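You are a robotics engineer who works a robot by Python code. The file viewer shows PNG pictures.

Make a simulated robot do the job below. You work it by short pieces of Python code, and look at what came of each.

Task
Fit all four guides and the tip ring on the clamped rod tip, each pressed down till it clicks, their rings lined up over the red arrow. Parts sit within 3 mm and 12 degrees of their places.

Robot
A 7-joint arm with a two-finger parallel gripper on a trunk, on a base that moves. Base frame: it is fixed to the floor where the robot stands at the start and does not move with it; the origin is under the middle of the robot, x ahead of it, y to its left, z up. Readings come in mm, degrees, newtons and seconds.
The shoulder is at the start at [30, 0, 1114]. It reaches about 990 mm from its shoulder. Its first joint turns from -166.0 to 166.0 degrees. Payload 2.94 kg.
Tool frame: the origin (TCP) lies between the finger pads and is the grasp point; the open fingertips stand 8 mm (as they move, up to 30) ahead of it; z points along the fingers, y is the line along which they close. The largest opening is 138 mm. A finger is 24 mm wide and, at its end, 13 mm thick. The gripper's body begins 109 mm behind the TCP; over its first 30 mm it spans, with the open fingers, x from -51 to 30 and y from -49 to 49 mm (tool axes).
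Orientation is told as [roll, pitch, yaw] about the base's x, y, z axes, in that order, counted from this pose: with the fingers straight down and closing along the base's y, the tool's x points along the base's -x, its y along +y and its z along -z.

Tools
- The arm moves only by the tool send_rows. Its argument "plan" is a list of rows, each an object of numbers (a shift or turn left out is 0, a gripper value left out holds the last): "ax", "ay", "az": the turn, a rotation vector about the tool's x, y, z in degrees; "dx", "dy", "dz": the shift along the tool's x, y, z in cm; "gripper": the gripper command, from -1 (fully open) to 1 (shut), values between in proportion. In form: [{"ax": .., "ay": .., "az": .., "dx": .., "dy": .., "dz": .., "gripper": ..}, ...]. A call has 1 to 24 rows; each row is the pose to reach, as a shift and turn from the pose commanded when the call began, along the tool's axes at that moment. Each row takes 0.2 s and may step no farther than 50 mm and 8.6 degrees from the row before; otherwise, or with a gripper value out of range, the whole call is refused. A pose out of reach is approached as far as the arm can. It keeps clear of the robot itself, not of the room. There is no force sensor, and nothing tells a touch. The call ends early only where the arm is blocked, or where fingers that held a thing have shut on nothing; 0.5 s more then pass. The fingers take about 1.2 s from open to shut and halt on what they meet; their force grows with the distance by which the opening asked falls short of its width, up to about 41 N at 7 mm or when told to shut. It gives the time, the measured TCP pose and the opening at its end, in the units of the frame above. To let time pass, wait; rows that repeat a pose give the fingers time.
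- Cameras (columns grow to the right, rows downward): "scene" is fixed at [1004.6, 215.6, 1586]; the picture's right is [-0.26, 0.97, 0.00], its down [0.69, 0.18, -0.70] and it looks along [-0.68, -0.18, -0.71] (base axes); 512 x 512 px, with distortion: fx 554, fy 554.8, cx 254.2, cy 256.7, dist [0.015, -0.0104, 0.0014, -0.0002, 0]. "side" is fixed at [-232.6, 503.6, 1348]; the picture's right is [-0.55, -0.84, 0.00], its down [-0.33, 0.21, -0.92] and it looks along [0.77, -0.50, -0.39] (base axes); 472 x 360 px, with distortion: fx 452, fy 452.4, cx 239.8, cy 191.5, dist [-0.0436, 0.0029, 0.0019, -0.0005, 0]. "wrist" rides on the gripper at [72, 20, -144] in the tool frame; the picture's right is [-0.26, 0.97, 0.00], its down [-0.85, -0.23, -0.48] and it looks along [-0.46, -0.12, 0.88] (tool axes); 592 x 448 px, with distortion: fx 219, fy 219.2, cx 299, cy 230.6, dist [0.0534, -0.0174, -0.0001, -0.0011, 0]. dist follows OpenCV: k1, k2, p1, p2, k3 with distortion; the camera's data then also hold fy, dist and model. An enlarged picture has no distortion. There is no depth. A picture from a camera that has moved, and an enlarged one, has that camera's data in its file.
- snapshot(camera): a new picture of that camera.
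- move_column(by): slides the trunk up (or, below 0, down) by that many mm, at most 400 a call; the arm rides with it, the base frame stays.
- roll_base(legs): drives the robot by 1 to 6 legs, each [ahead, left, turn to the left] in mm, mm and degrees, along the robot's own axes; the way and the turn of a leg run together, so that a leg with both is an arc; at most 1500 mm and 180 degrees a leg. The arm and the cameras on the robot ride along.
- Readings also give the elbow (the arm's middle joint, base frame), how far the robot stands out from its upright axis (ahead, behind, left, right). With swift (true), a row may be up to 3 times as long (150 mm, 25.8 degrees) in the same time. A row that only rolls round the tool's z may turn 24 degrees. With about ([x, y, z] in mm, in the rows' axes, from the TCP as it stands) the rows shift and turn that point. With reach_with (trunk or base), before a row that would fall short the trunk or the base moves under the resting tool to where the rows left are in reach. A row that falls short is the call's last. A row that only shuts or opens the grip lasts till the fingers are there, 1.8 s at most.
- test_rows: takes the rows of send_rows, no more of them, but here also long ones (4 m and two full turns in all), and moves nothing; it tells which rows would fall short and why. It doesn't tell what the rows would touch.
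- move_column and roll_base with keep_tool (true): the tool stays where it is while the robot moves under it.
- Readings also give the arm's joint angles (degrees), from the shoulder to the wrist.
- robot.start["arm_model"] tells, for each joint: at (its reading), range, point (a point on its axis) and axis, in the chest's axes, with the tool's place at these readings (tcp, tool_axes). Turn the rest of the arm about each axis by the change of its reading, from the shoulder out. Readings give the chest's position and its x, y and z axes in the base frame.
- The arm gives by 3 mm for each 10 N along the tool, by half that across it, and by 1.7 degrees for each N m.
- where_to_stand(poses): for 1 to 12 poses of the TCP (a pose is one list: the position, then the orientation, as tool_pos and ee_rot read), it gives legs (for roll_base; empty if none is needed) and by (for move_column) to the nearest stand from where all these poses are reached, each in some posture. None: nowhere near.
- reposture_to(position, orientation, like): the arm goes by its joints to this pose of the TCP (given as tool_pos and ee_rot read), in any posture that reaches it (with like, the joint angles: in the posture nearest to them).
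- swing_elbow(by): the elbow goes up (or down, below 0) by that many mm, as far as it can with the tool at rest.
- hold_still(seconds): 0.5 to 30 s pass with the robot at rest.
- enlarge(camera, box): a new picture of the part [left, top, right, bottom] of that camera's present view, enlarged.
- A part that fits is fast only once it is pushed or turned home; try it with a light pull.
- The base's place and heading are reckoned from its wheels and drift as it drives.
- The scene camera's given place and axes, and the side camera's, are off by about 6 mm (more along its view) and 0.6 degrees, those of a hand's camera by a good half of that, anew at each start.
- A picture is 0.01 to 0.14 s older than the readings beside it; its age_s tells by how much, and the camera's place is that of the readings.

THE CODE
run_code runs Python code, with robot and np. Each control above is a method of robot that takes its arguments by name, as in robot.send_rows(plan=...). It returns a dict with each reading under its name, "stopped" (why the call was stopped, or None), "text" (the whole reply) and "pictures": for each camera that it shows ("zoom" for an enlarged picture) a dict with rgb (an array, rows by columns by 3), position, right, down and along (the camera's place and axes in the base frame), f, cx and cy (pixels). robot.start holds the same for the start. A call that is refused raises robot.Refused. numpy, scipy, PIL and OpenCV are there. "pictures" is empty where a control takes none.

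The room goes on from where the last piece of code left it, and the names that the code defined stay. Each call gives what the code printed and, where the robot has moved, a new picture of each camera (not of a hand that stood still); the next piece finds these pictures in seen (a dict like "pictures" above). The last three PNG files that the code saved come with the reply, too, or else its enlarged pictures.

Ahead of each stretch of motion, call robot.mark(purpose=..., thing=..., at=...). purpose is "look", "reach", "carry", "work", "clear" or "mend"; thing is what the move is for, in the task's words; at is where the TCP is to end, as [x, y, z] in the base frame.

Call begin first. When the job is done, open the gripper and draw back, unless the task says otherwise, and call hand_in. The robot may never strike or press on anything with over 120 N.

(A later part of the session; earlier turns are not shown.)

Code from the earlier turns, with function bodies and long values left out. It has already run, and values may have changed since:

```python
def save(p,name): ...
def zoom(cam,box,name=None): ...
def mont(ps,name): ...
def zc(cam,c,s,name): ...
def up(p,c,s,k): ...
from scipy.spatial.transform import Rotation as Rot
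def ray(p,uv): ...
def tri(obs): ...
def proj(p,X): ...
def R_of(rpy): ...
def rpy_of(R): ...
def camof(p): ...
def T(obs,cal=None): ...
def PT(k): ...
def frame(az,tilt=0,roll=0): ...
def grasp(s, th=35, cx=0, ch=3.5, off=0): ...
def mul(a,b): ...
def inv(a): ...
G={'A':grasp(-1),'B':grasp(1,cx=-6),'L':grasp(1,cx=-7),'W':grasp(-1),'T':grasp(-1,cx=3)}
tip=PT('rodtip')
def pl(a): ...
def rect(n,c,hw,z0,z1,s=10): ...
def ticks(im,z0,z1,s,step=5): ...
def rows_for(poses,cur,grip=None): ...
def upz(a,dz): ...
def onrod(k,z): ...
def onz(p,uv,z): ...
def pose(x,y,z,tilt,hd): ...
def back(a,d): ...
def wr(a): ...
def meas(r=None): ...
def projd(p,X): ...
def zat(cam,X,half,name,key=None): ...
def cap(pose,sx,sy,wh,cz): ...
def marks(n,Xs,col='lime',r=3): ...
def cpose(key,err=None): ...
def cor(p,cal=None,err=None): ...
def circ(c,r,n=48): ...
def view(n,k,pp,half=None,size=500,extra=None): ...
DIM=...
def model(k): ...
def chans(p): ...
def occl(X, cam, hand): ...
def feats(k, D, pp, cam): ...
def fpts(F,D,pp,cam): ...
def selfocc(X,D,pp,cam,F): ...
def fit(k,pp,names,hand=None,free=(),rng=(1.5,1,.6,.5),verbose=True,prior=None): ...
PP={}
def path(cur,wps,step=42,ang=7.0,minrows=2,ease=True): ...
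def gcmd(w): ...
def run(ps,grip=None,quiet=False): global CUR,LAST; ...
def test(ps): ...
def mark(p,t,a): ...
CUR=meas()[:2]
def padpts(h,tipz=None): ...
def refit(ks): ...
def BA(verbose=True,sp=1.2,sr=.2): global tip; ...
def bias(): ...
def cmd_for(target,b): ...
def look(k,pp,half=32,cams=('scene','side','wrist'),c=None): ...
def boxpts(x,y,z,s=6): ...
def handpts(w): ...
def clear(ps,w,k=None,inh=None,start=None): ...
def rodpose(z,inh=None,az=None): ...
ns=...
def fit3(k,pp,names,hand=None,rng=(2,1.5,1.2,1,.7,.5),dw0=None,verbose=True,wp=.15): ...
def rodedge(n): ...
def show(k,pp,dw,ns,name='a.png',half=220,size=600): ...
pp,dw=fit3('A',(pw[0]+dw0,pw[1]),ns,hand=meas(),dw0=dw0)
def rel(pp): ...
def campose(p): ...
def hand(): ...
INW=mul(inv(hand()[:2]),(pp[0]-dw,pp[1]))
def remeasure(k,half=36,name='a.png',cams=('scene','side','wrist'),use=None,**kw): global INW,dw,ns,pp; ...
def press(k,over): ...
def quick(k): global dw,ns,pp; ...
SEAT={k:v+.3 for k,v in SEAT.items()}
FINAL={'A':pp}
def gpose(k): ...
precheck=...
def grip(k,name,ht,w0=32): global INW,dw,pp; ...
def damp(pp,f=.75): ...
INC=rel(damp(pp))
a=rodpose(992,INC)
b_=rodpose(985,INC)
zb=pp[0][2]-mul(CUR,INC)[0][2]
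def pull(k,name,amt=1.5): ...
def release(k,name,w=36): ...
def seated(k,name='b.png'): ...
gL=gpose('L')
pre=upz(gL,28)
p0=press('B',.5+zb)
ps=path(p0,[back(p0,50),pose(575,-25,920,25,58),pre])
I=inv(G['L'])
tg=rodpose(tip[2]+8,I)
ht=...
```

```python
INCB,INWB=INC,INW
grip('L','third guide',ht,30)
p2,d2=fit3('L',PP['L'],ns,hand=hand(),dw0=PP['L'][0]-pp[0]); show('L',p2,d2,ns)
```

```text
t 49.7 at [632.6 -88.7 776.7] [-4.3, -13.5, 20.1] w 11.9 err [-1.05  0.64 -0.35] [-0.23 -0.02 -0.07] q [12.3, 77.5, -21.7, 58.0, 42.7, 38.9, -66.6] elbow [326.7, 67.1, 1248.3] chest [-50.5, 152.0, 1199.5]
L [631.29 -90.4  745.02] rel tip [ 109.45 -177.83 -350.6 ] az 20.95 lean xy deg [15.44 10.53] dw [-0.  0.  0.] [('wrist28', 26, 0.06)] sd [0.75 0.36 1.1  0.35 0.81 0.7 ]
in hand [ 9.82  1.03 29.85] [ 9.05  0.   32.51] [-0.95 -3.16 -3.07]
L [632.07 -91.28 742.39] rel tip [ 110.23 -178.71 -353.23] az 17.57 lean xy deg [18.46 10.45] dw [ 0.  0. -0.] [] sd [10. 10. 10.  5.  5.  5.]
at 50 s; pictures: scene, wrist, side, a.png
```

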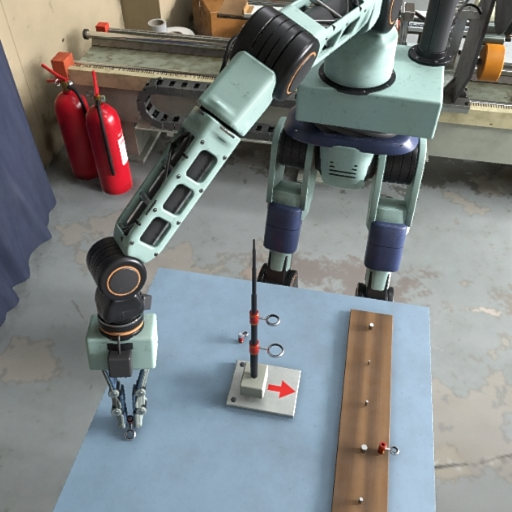

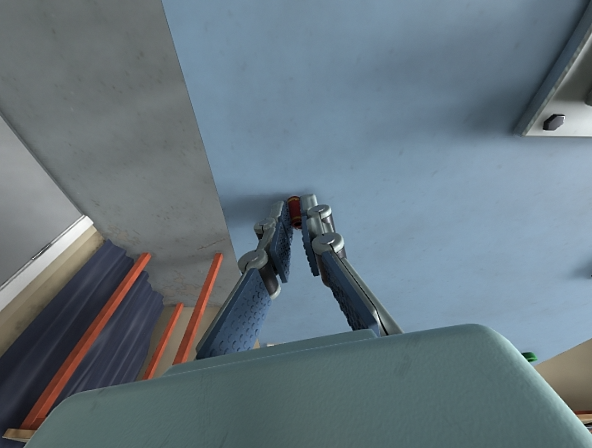

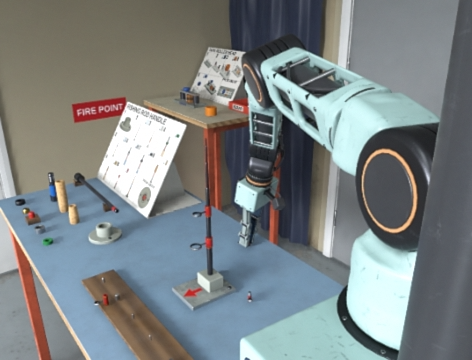

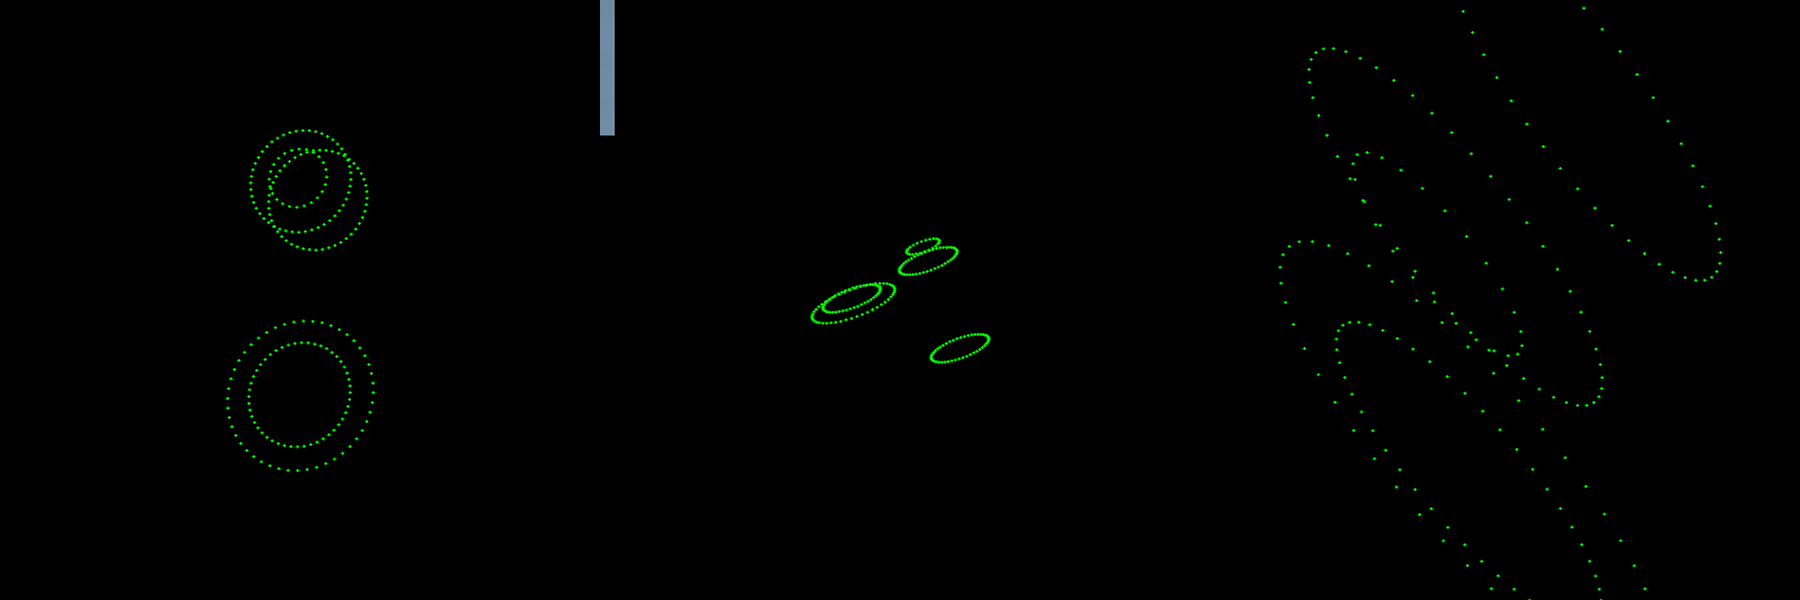

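```python
ns=['scene28','side28','wrist28']; h=hand()
pp,dw=fit3('L',PP['L'],ns,hand=h,dw0=PP['L'][0]-mul(h[:2],inv(G['L']))[0]); show('L',pp,dw,ns)
INW=mul(inv(h[:2]),(pp[0]-dw,pp[1])); print(INW[0])
```

```text
L [631.7  -90.81 742.4 ] rel tip [ 109.86 -178.24 -353.22] az 16.23 lean xy deg [18.89 10.22] dw [-0.59 -0.56 -0.31] [('scene28', 70, 0.05), ('side28', 14, 0.15), ('wrist28', 27, 0.06)] sd [0.06 0.12 0.08 0.29 0.18 0.28]
[ 9.39  1.01 32.34]
at 50 s; pictures: a.png
```

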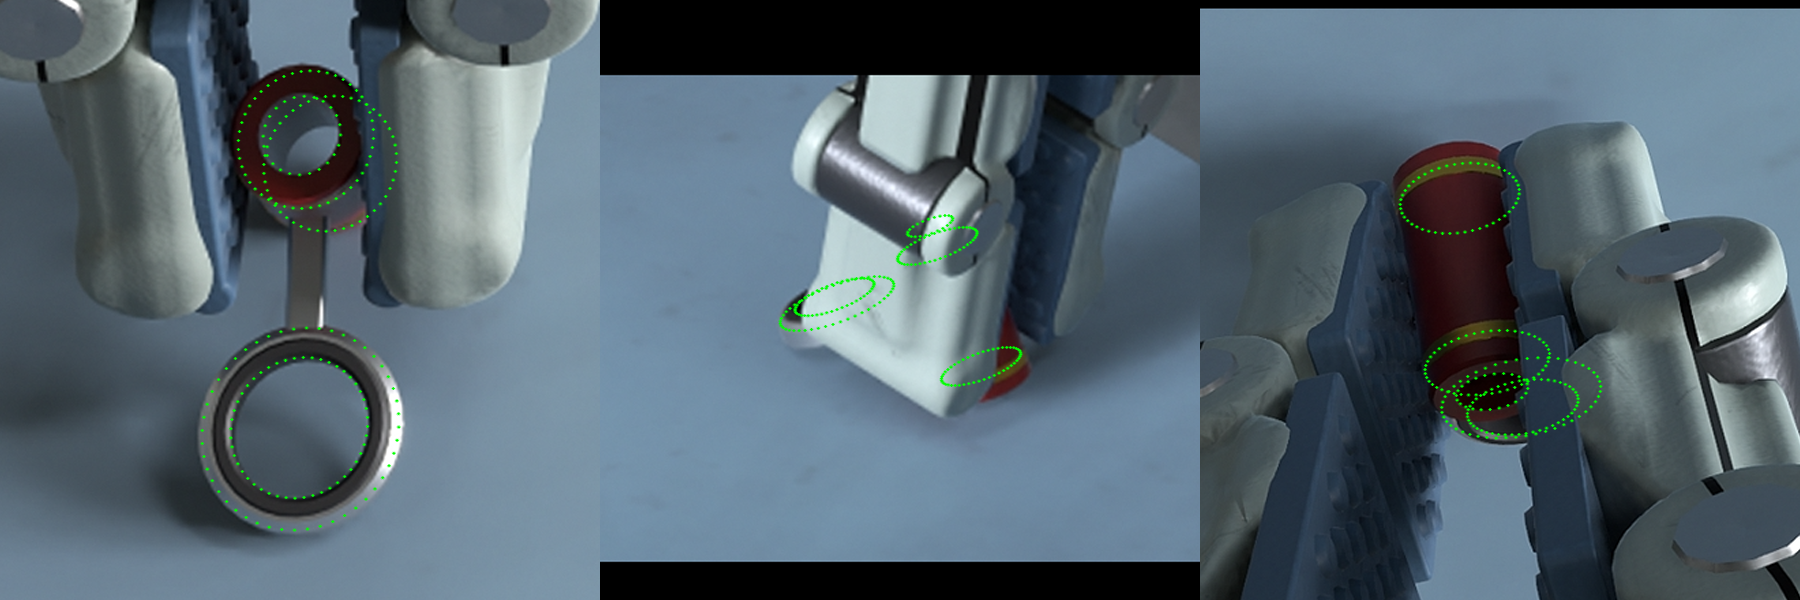

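```python
tg=rodpose(tip[2]+5.5,INW); tg=(tg[0]-[-1,.4,-1.2],tg[1])
ps=path(CUR,[upz(CUR,30),pose(575,-20,1020,25,58),pose(530,52,1146,34,89),tg]); c=clear(ps,12,'L',INW); print(len(ps))
if test(ps+[rodpose(982,INW)]) and c.min()>6:
    mark('carry','third guide',tg); run(ps); remeasure('L',30)
```

```text
rod clearance [127. 129. 128. 121. 115. 103.  93.  91.  76.  60.  43.  30.  28.  14.   8.]
table [ 21.  60.  99. 132. 160. 185. 210. 238. 270. 305. 337. 362. 373. 368. 362.]
15
every row is in reach
t 53.1 at [ 523.    77.3 1133.5] [-0.3, -35.1, 94.8] w 11.9 err [-1.53  1.12 -0.67] [-0.09  0.19 -0.19] q [20.8, 41.1, -3.3, 69.9, 32.8, 87.9, -125.1] elbow [223.3, 55.9, 1448.2] chest [-50.5, 152.0, 1200.0]
L [ 523.05   88.51 1100.95] rel tip [1.21 1.08 5.33] az 95.3 lean xy deg [-1.42  0.01] dw [-0.36 -0.11  0.2 ] [('scene29', 47, 0.04), ('side29', 56, 0.11), ('wrist29', 25, 0.07)] sd [0.11 0.04 0.06 0.16 0.19 0.28]
hand-cmd [-0.49  1.13 -1.05] in hand [ 9.27  0.25 32.79] shift [-0.12 -0.77  0.45] [ 0.25  0.01 -2.38]
at 53 s; pictures: scene, wrist, side, a.png
```

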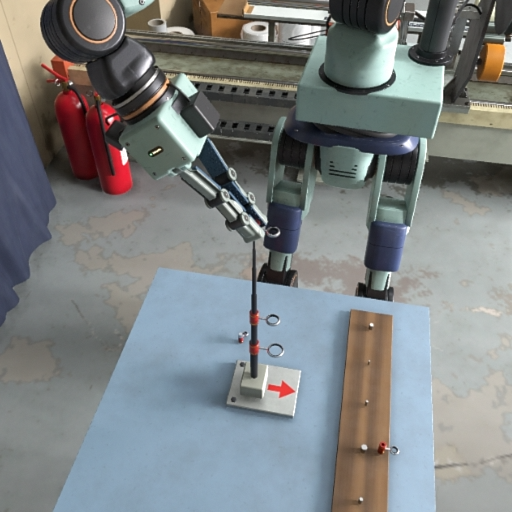

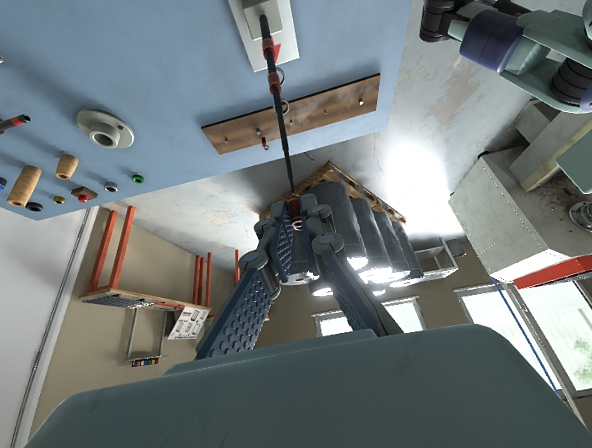

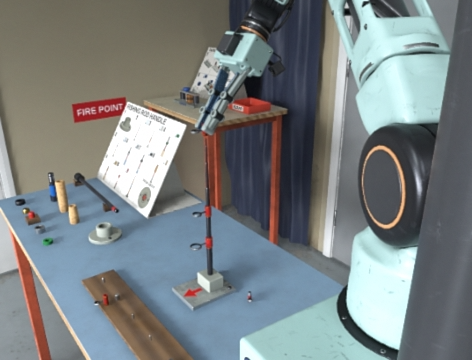

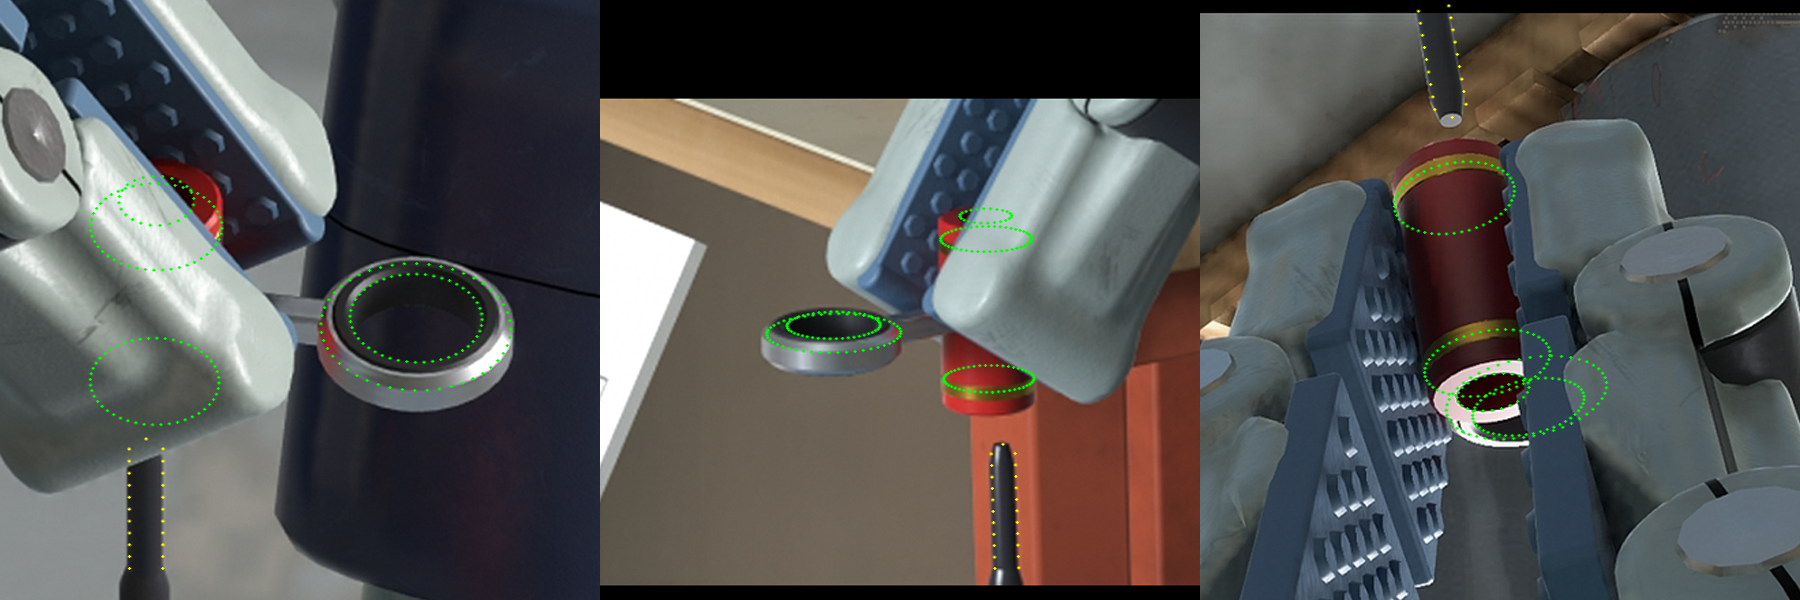

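```python
INC=rel(damp(pp,.85))
a=rodpose(tip[2]+3,INC); b_=rodpose(tip[2]-3,INC); tg=rodpose(1049,INC)
ps=[a,b_]+path(b_,[tg],step=16)
mark('carry','third guide',rodpose(SEAT['L'],INC)); run(ps); remeasure('L',30)
```

```text
t 54.8 at [ 522.7   74.7 1081.1] [0.7, -35.4, 92.8] w 11.9 err [-0.98 -0.34 -1.08] [ 0.13 -0.19 -0.01] q [21.4, 44.1, -2.8, 73.5, 33.2, 82.5, -127.1] elbow [236.1, 50.6, 1433.7] chest [-50.5, 152.0, 1200.0]
L [ 521.1    86.7  1048.86] rel tip [ -0.74  -0.73 -46.76] az 92.74 lean xy deg [-0.4  -0.78] dw [-1.86 -1.03 -0.14] [('scene30', 59, 0.05), ('side30', 53, 0.12), ('wrist30', 24, 0.11)] sd [0.18 0.06 0.07 0.19 0.19 0.43]
hand-cmd [-1.24  0.92 -1.71] in hand [ 9.49  0.44 32.03] shift [ 0.22  0.19 -0.76] [ 0.51 -0.59  0.96]
at 55 s; pictures: scene, wrist, side, a.png
```

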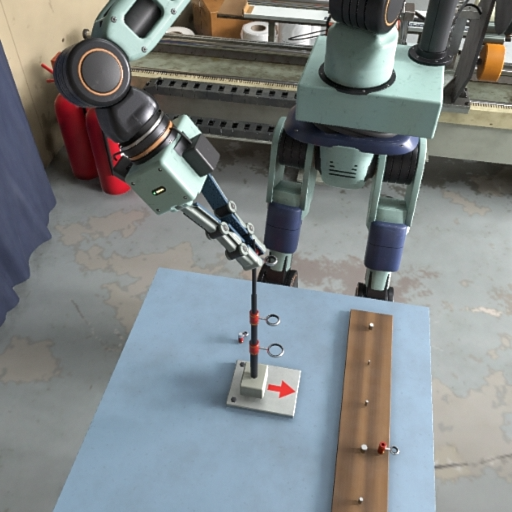

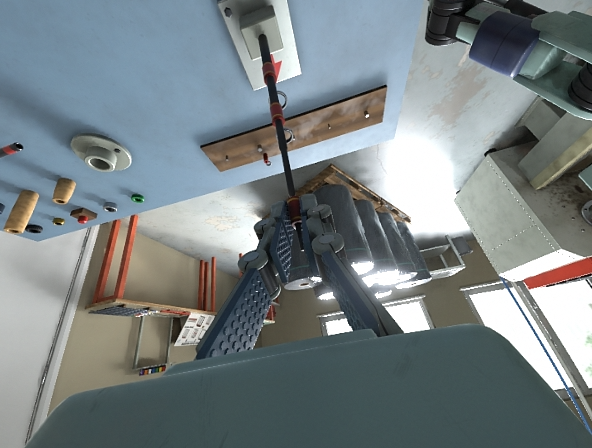

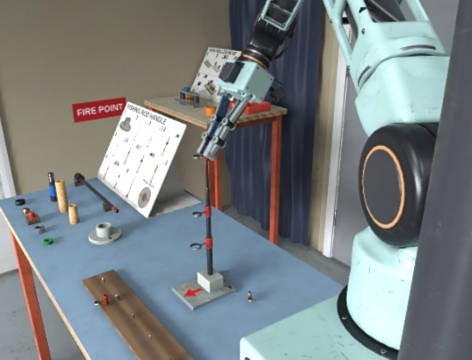

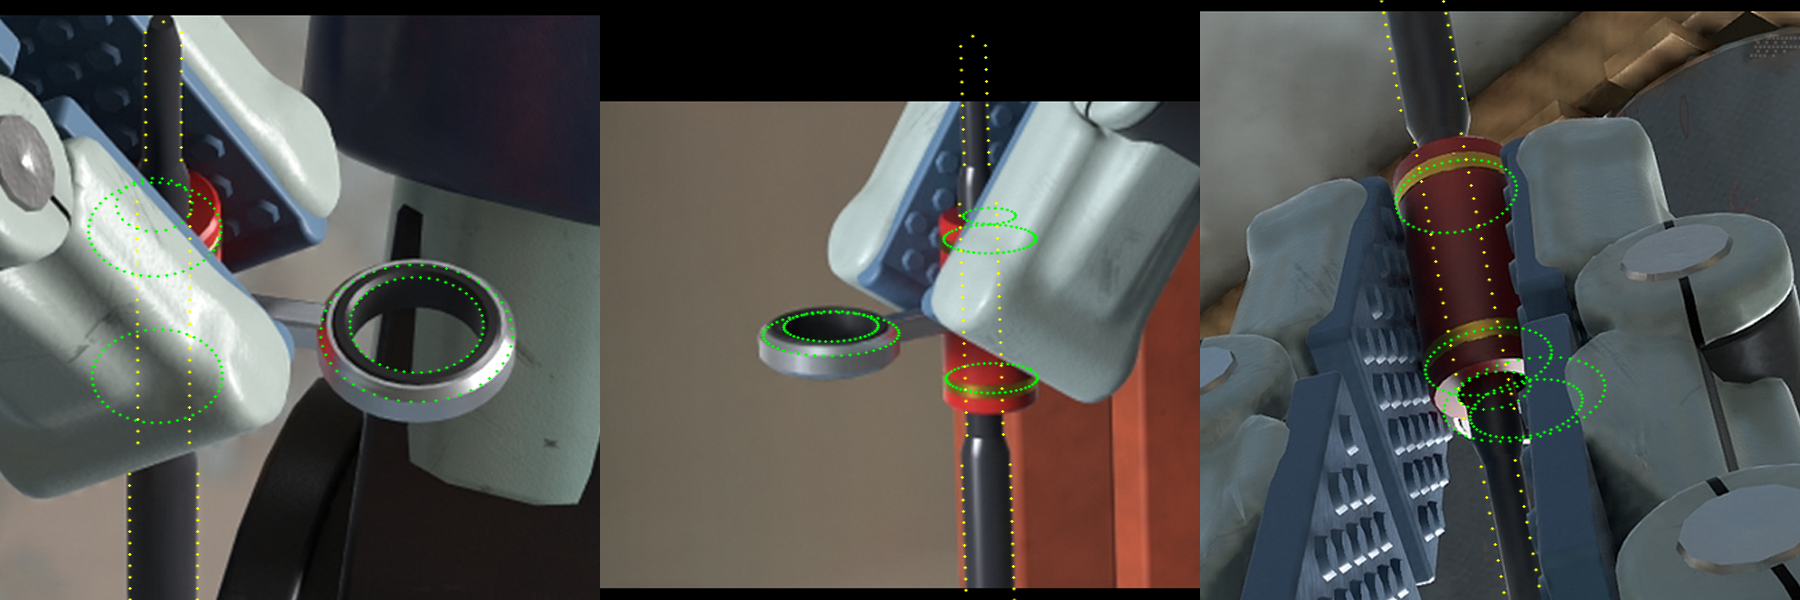

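```python
q=damp(pp,.6); INC=rel((q[0]+[.35,.1,0],q[1]))
def finish(k,name,zs):
    global zb
    a=rodpose(zs+2,INC); b_=rodpose(zs-5,INC); tg=rodpose(SEAT[k]+3.5,INC)
    run([a,b_]+path(b_,[tg],step=18)); quick(k); zb=pp[0][2]-mul(CUR,INC)[0][2]; print('bias',zb)
    if abs(zb)<2:
        mark('work',name,press(k,5.5)); run([press(k,o+zb) for o in (0,3,5.5,5.5)],quiet=True); quick(k)
        if abs(pp[0][2]-SEAT[k])<.5: pull(k,name)
    show(k,pp,dw,ns)
finish('L','third guide',1045)
```

```text
t 56.5 at [ 523.9   75.4 1025.7] [1.3, -34.8, 93.6] w 11.9 err [-0.5  -0.58 -1.11] [-0.02  0.04  0.18] q [21.3, 48.7, -2.0, 74.5, 32.5, 77.7, -129.9] elbow [253.9, 41.9, 1413.0] chest [-50.5, 152.0, 1200.0]
cmd [  0.    0.  993.4] part [ -0.19   0.34 993.89] az 95.31 lean [ 0.43 -0.56] slip [-0.19 -0.22  0.22] err [-0.5  -0.58 -1.11] w 11.9
bias 0.4896082866426923
cmd [ -0.15   1.49 983.91] part [ -0.28   0.01 989.71] az 93.95 lean [-0.03 -0.15] slip [-0.12 -0.29  0.26] err [-0.95 -1.37  4.78] w 11.9
cmd [  0.02  -0.25 990.72] part [ -0.09   0.05 989.72] az 94.43 lean [-0.01  0.01] slip [-0.04  0.88 -0.48] err [-1.02  0.37 -1.92] w 11.9
rose 0.0096513717472817
at 58 s; pictures: scene, wrist, side, a.png
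```

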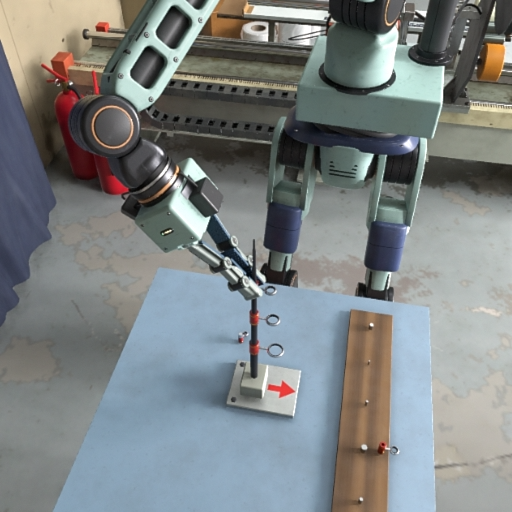

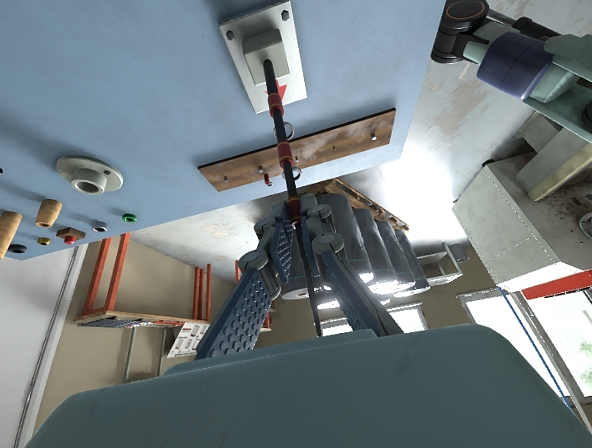

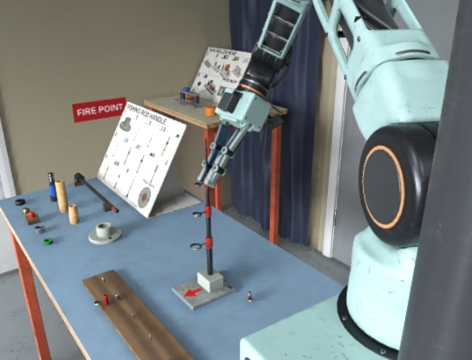

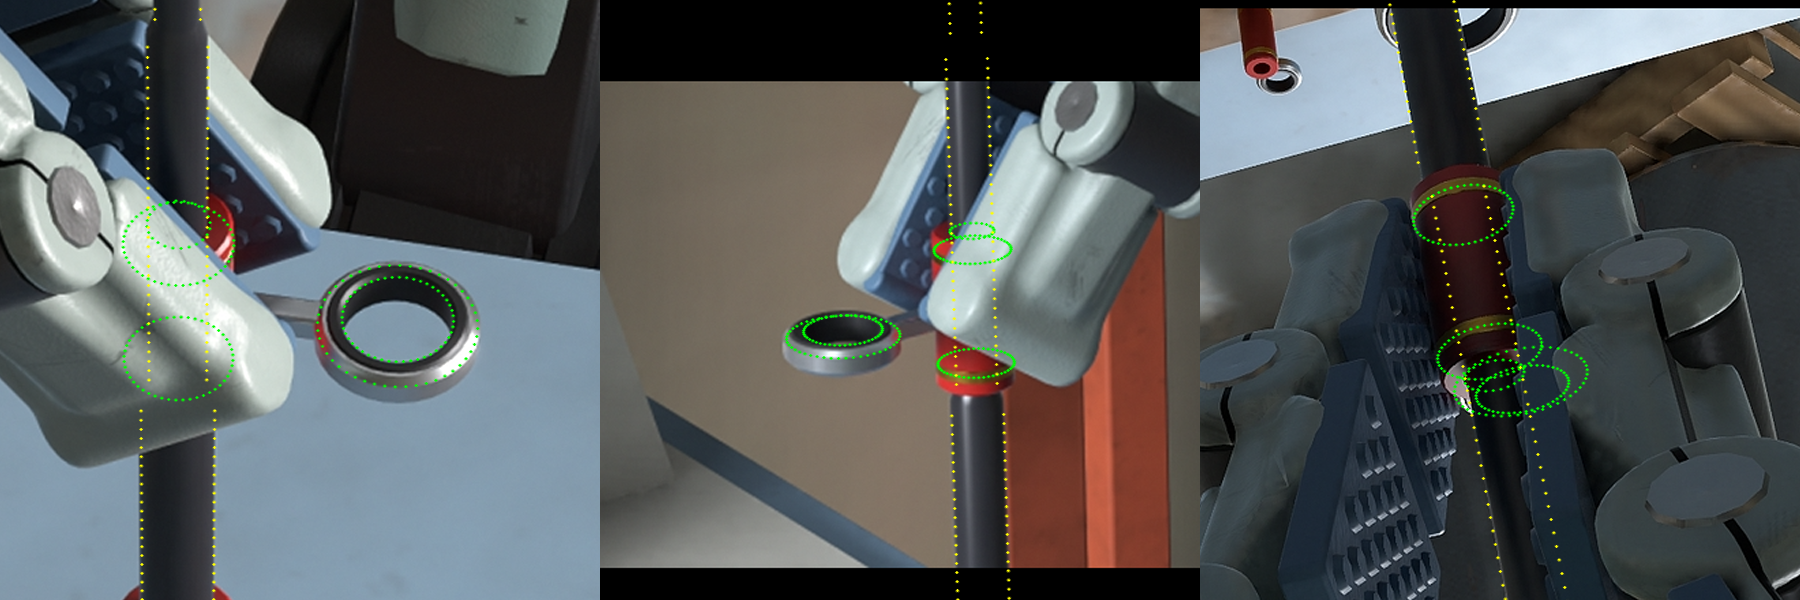

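```python
FINAL['L']=pp
G['W']=grasp(-1,cx=-1,ch=2.8)
gW=gpose('W'); pre=upz(gW,28); print(pl(gW))
p0=press('L',.5+zb); ps=path(p0,[back(p0,50),pose(450,70,1060,22,45),pose(450,190,1000,20,-25),pose(545,295,870,32,-76),pre],ang=7.5); c=clear(ps,36,start=p0); print(len(ps))
I=inv(G['W']); tg=rodpose(tip[2]+8,I)
if test(ps[::2]+[gW,upz(gW,30),pose(555,200,1030,35,-86),pose(525,115,1146,35,-86),tg,rodpose(1037,I)]) and c.min()>12:
    release('L','third guide',32); mark('reach','smallest guide',gW); run(ps,gcmd(32)); ht=precheck('W'); seated('L')
```

```text
[584.5165300229528, 314.92143293829855, 780.8007272962558, -0.14447200701203775, -35.12969104822325, -85.89008368412378]
rod clearance [ 16.  17.  14.  13.  15.  20.  27.  35.  40.  40.  40.  40.  41.  45.  51.  59.  70.  82.  94. 105. 115. 124. 135. 147. 161. 176. 190. 198.]
table [268. 291. 291. 290. 290. 289. 289. 289. 288. 285. 281. 277. 271. 264. 257. 248. 239. 230. 217. 203. 188. 171. 152. 130. 104.  72.  49.  38.]
28
would fall short: row 15, 16, 17, 18, 19, 20 (row 15: the arm is stretched; short by 18.0 mm and 151.0 degrees; another posture of the arm reaches the last pose; with reach_with the robot looks for a place from which the rows are in reach)
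at 58 s; pictures: scene, wrist, side
```

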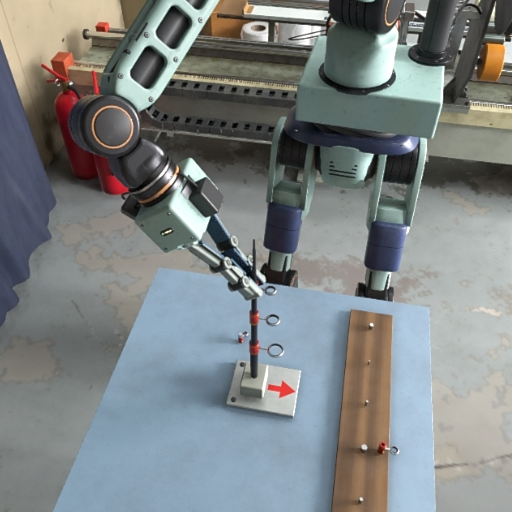

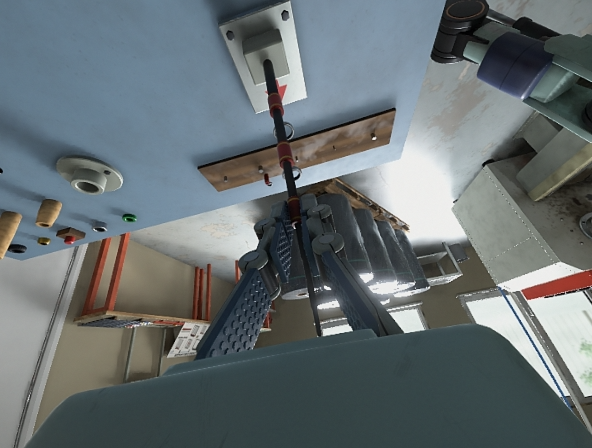

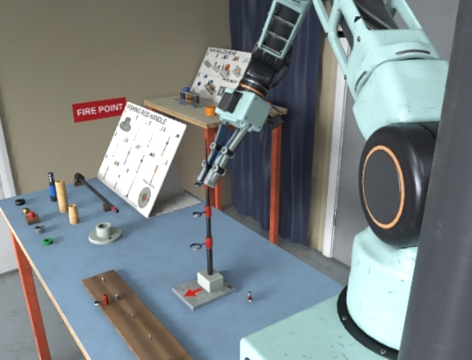

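```python
def rows_for(poses,cur,grip=None):
    out=[]; prev=np.zeros(3)
    for i,(P,R) in enumerate(poses):
        d=cur[1].T@(P-cur[0])/10; a=np.degrees(Rot.from_matrix(cur[1].T@R).as_rotvec()); n=np.linalg.norm(a)
        if n>90:
            a2=a*(n-360)/n
            if np.linalg.norm(a2-prev)<np.linalg.norm(a-prev): a=a2
        prev=a; r=dict(dx=d[0],dy=d[1],dz=d[2],ax=a[0],ay=a[1],az=a[2]); r={k:float(v) for k,v in r.items()}
        if grip is not None and grip[i] is not None: r['gripper']=float(grip[i])
        out.append(r)
    return out
def away(p,d,u):
    h=p[1][:,2]*[1,1,0]; h/=np.linalg.norm(h); return p[0]-h*d+[0,0,u],p[1]
ps=path(p0,[away(p0,42,15),pose(445,65,1035,22,42),pose(450,190,985,20,-25),pose(545,295,865,32,-76),pre],ang=8.2); c=clear(ps,32,start=p0); print(len(ps))
if test(ps[::2]+[gW,upz(gW,30),pose(555,200,1030,35,-86),pose(525,115,1146,35,-86),tg,rodpose(1037,I)]) and c.min()>12:
    release('L','third guide',32); mark('reach','smallest guide',gW)
    if run(ps[:13],gcmd(32)) and test(ps[13:]+[gW]):
        run(ps[13:]); ht=precheck('W'); seated('L')
```

```text
rod clearance [ 14.  19.  25.  24.  27.  32.  39.  46.  49.  47.  46.  46.  49.  54.  63.  74.  87. 100. 111. 121. 132. 145. 159. 175. 190. 198.]
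table [258. 265. 265. 264. 264. 264. 264. 264. 263. 260. 256. 250. 244. 237. 229. 220. 210. 198. 183. 166. 148. 127. 102.  71.  49.  38.]
26
every row is in reach
t 62.2 at [ 446.2  126.3 1015.9] [0.0, -20.9, 4.3] w 32.3 err [-0.37 -0.83  0.32] [-0.22 -0.46 -0.23] q [-15.6, 18.4, -23.2, 127.2, 35.6, 18.2, -41.7] elbow [125.1, 176.5, 1527.5] chest [-49.3, 152.4, 1199.7]
every row is in reach
t 65.3 at [584.  314.  807.9] [-0.2, -35.2, -86.0] w 32.3 err [-0.52 -0.92 -0.9 ] [-0.07  0.04 -0.14] q [-45.6, 96.9, -65.5, 37.5, 38.2, 76.8, 106.2] elbow [252.0, 385.4, 1141.2] chest [-49.2, 152.3, 1199.2]
W [583.95 307.66 748.21] rel tip [  62.11  220.23 -347.41] az 93.87 lean xy deg [ 0.08 -0.06] dw [-0.34 -1.66  0.4 ] [('sW', 115, 0.05), ('dW', 105, 0.09), ('wrist34', 117, 0.04)] sd [0.04 0.03 0.02 0.09 0.11 0.08]
true hand-cmd [-2.4  -1.25 -1.11] part in tool [29.19  1.52 52.21] planned [28.9  -0.94 53.77]
L [524.39  87.94 992.89] rel tip [   2.55    0.51 -102.73] az 94.64 lean xy deg [0.1  0.15] dw [0. 0. 0.] [('scene35', 123, 0.04), ('side35', 4, 0.1)] sd [0.11 0.04 0.11 0.18 0.16 0.18]
at 65 s; pictures: scene, wrist, side, a.png, b.png
```

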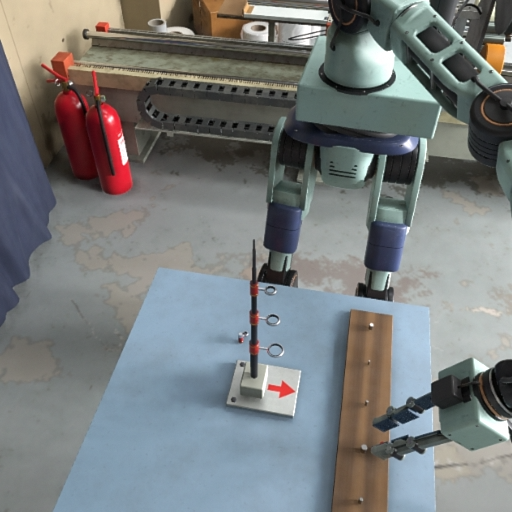

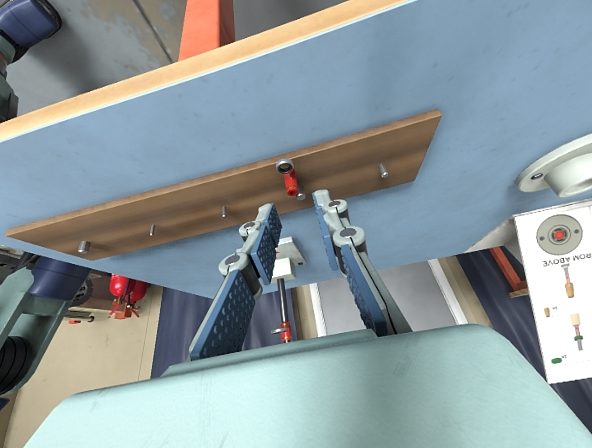

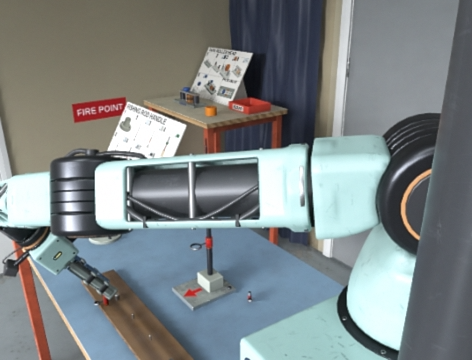

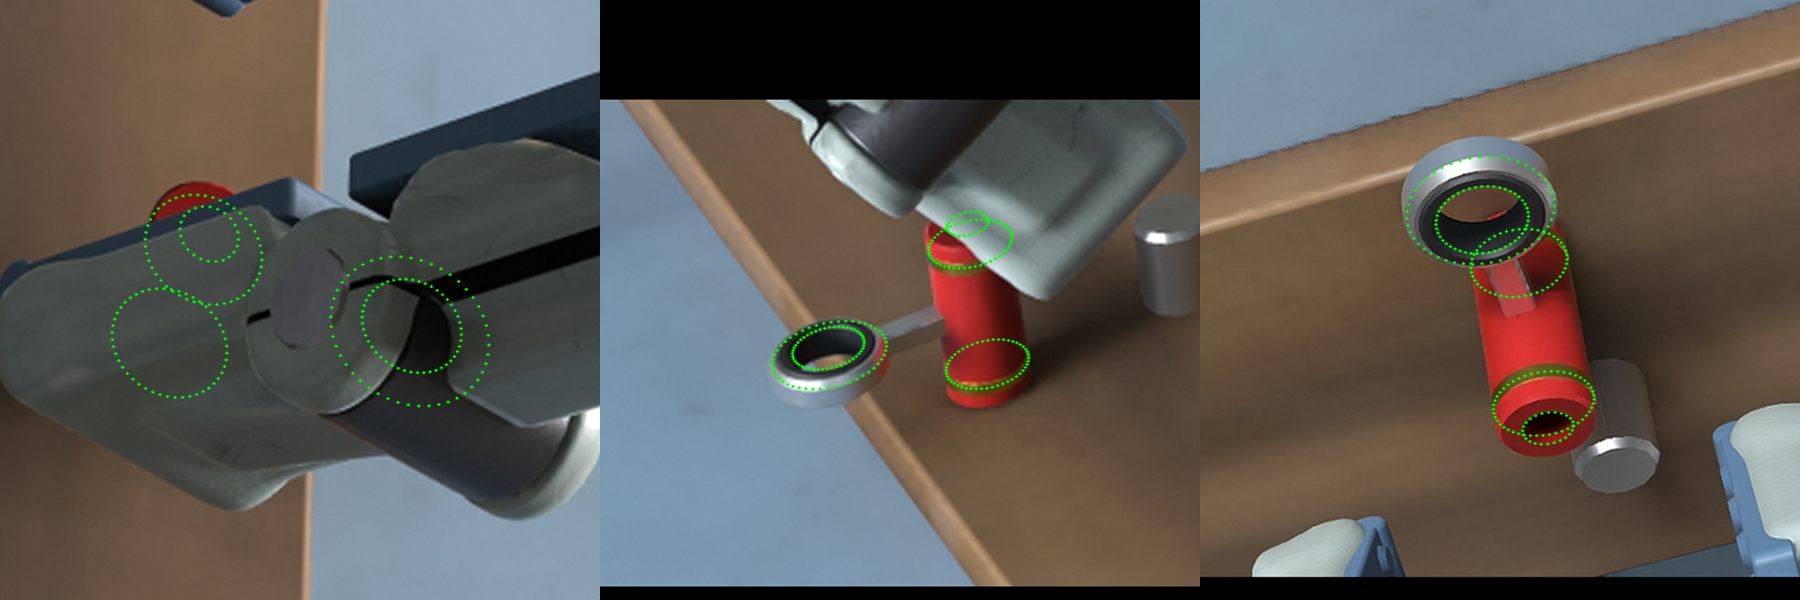

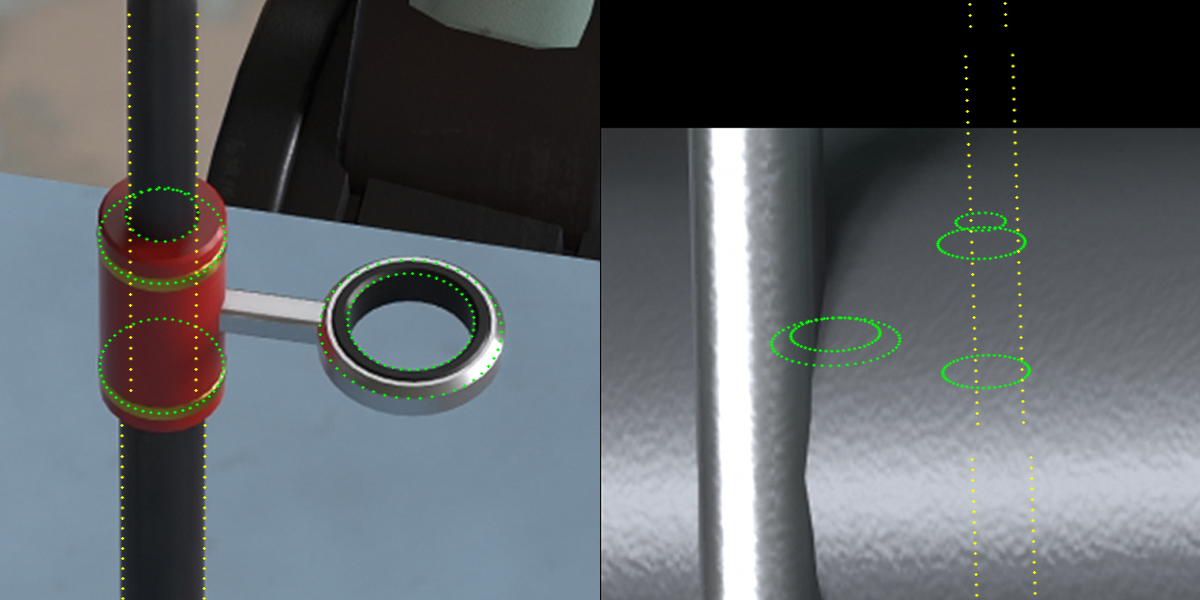

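```python
def grip(k,name,ht,w0=32):
    global INW,dw,pp,ns
    g=mul(PP[k],G[k]); b=(ht[0]-CUR[0],ht[1]@CUR[1].T); tg=cmd_for((g[0]-g[1][:,1]*.55,g[1]),b)
    ps=path(CUR,[tg],step=20); n=len(ps); mark('reach',name,tg)
    run(ps+[tg],list(np.linspace(gcmd(w0-3),gcmd(2*DIM[k]['ro']+8),n))+[1.])
    h=hand(); ns=look(k,PP[k],26); I=inv(G[k]); I=(I[0]+[0,.55,0],I[1])
    pp,dw=fit3(k,PP[k],ns,hand=h,dw0=PP[k][0]-mul(h[:2],I)[0]); show(k,pp,dw,ns); INW=mul(inv(h[:2]),(pp[0]-dw,pp[1])); print('in hand',INW[0],I[0],np.degrees(Rot.from_matrix(INW[1]@G[k][1]).as_rotvec()))
grip('W','smallest guide',ht,30)
```

```text
t 66.9 at [586.3 318.2 779.9] [-0.3, -35.3, -86.0] w 10.1 err [ 0.93  2.14 -2.01] [-0.23  0.08 -0.3 ] q [-42.2, 100.4, -65.2, 29.9, 37.7, 78.1, 109.7] elbow [262.9, 368.3, 1120.5] chest [-49.2, 152.3, 1199.2]
W [584.24 308.36 748.64] rel tip [  62.4   220.93 -346.99] az 94.21 lean xy deg [ 0.74 -0.47] dw [-0.48 -2.26 -0.34] [('side36', 47, 0.09), ('wrist36', 81, 0.08)] sd [0.82 0.21 0.59 0.42 0.27 0.16]
in hand [12.84  0.82 30.05] [12.79  0.55 30.87] [ 0.22  0.78 -0.42]
at 67 s; pictures: scene, wrist, side, a.png
```

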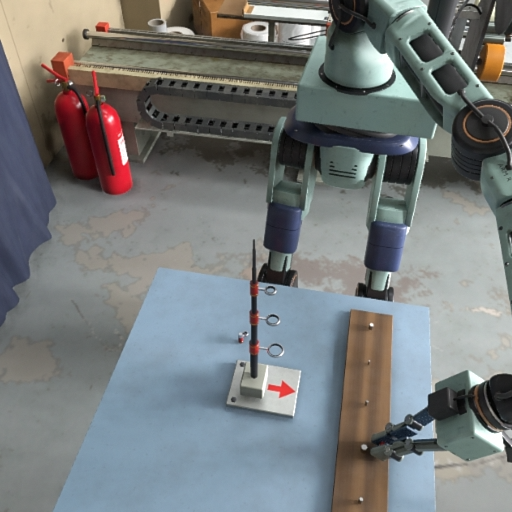

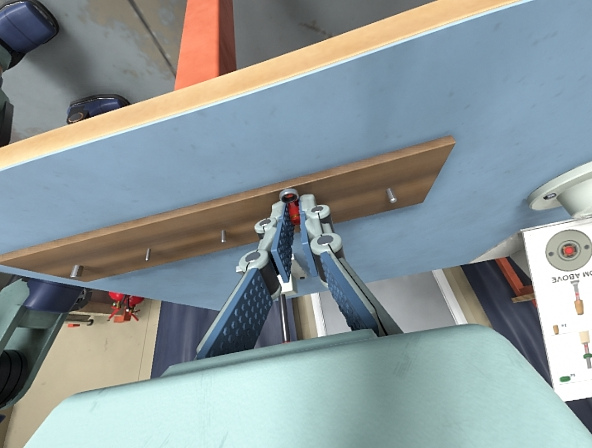

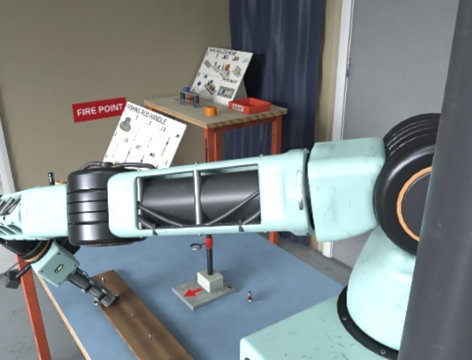

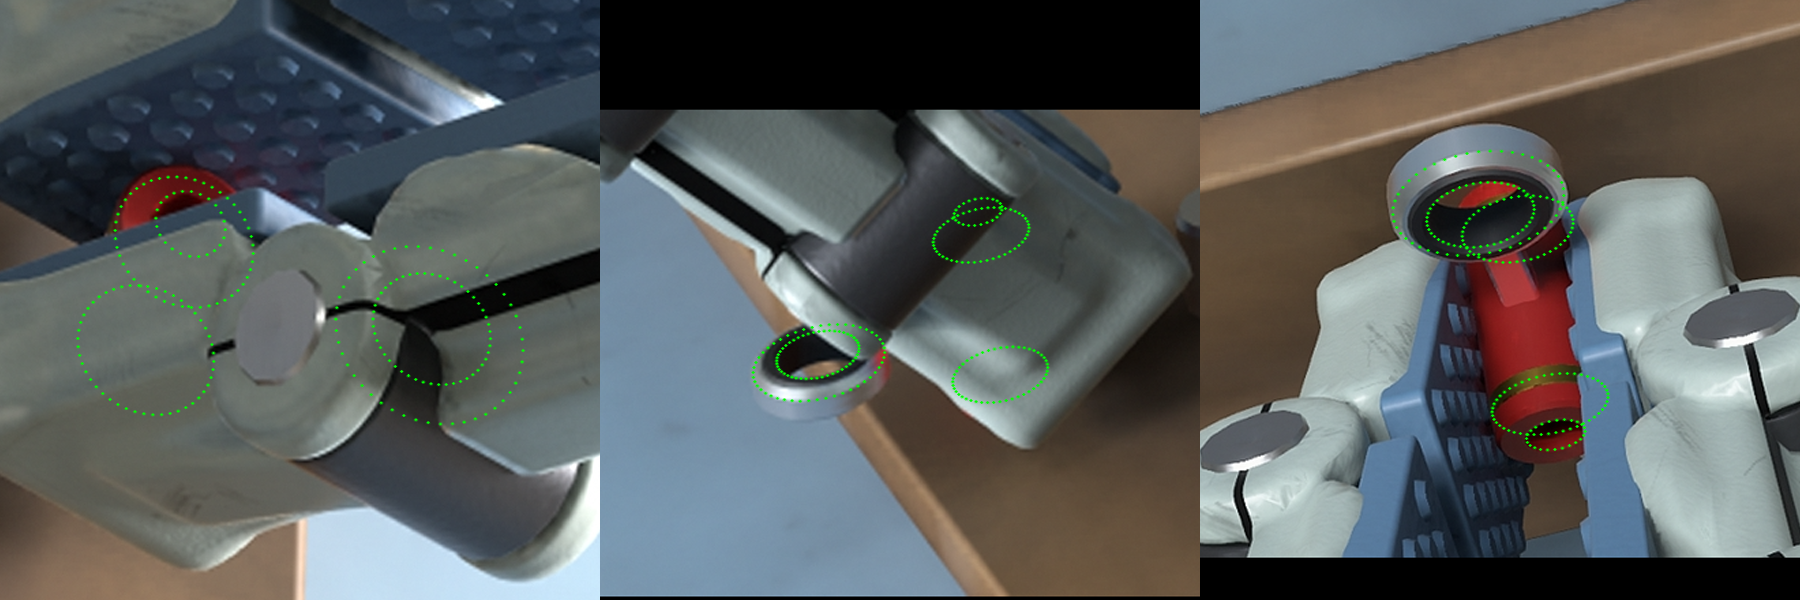

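```python
tg=rodpose(tip[2]+5,INW); tg=(tg[0]-[-2,-.5,-1.],tg[1])
ps=path(CUR,[upz(CUR,30),pose(555,200,1030,35,-86),pose(527,118,1143,35,-86),tg]); c=clear(ps,10,'W',INW); print(len(ps))
if test(ps+[rodpose(1037,INW)]) and c.min()>5:
    mark('carry','smallest guide',tg); run(ps); remeasure('W',26)
```

```text
rod clearance [206. 202. 189. 170. 148. 124. 100.  79.  61.  42.  31.  15.   7.]
table [ 29.  68. 106. 140. 173. 205. 236. 269. 304. 338. 367. 367. 361.]
13
every row is in reach
t 69.9 at [ 521.4   95.8 1132. ] [0.4, -35.7, -86.8] w 10.1 err [-0.95  0.79 -1.5 ] [ 0.07  0.1  -0.06] q [-55.2, 60.8, -81.7, 87.1, 27.6, 67.1, 67.0] elbow [192.6, 393.3, 1372.1] chest [-49.0, 152.0, 1201.0]
W [ 522.76   86.99 1100.66] rel tip [ 0.92 -0.44  5.04] az 93.76 lean xy deg [-0.71  1.66] dw [ 1.55 -0.51  0.35] [('scene37', 15, 0.33), ('side37', 46, 0.05), ('wrist37', 80, 0.09)] sd [0.11 0.06 0.06 0.18 0.23 0.17]
hand-cmd [-1.22 -0.39 -1.27] in hand [12.21  1.06 30.12] shift [-0.63  0.24  0.07] [-0.85 -1.68  0.16]
at 70 s; pictures: scene, wrist, side, a.png
```

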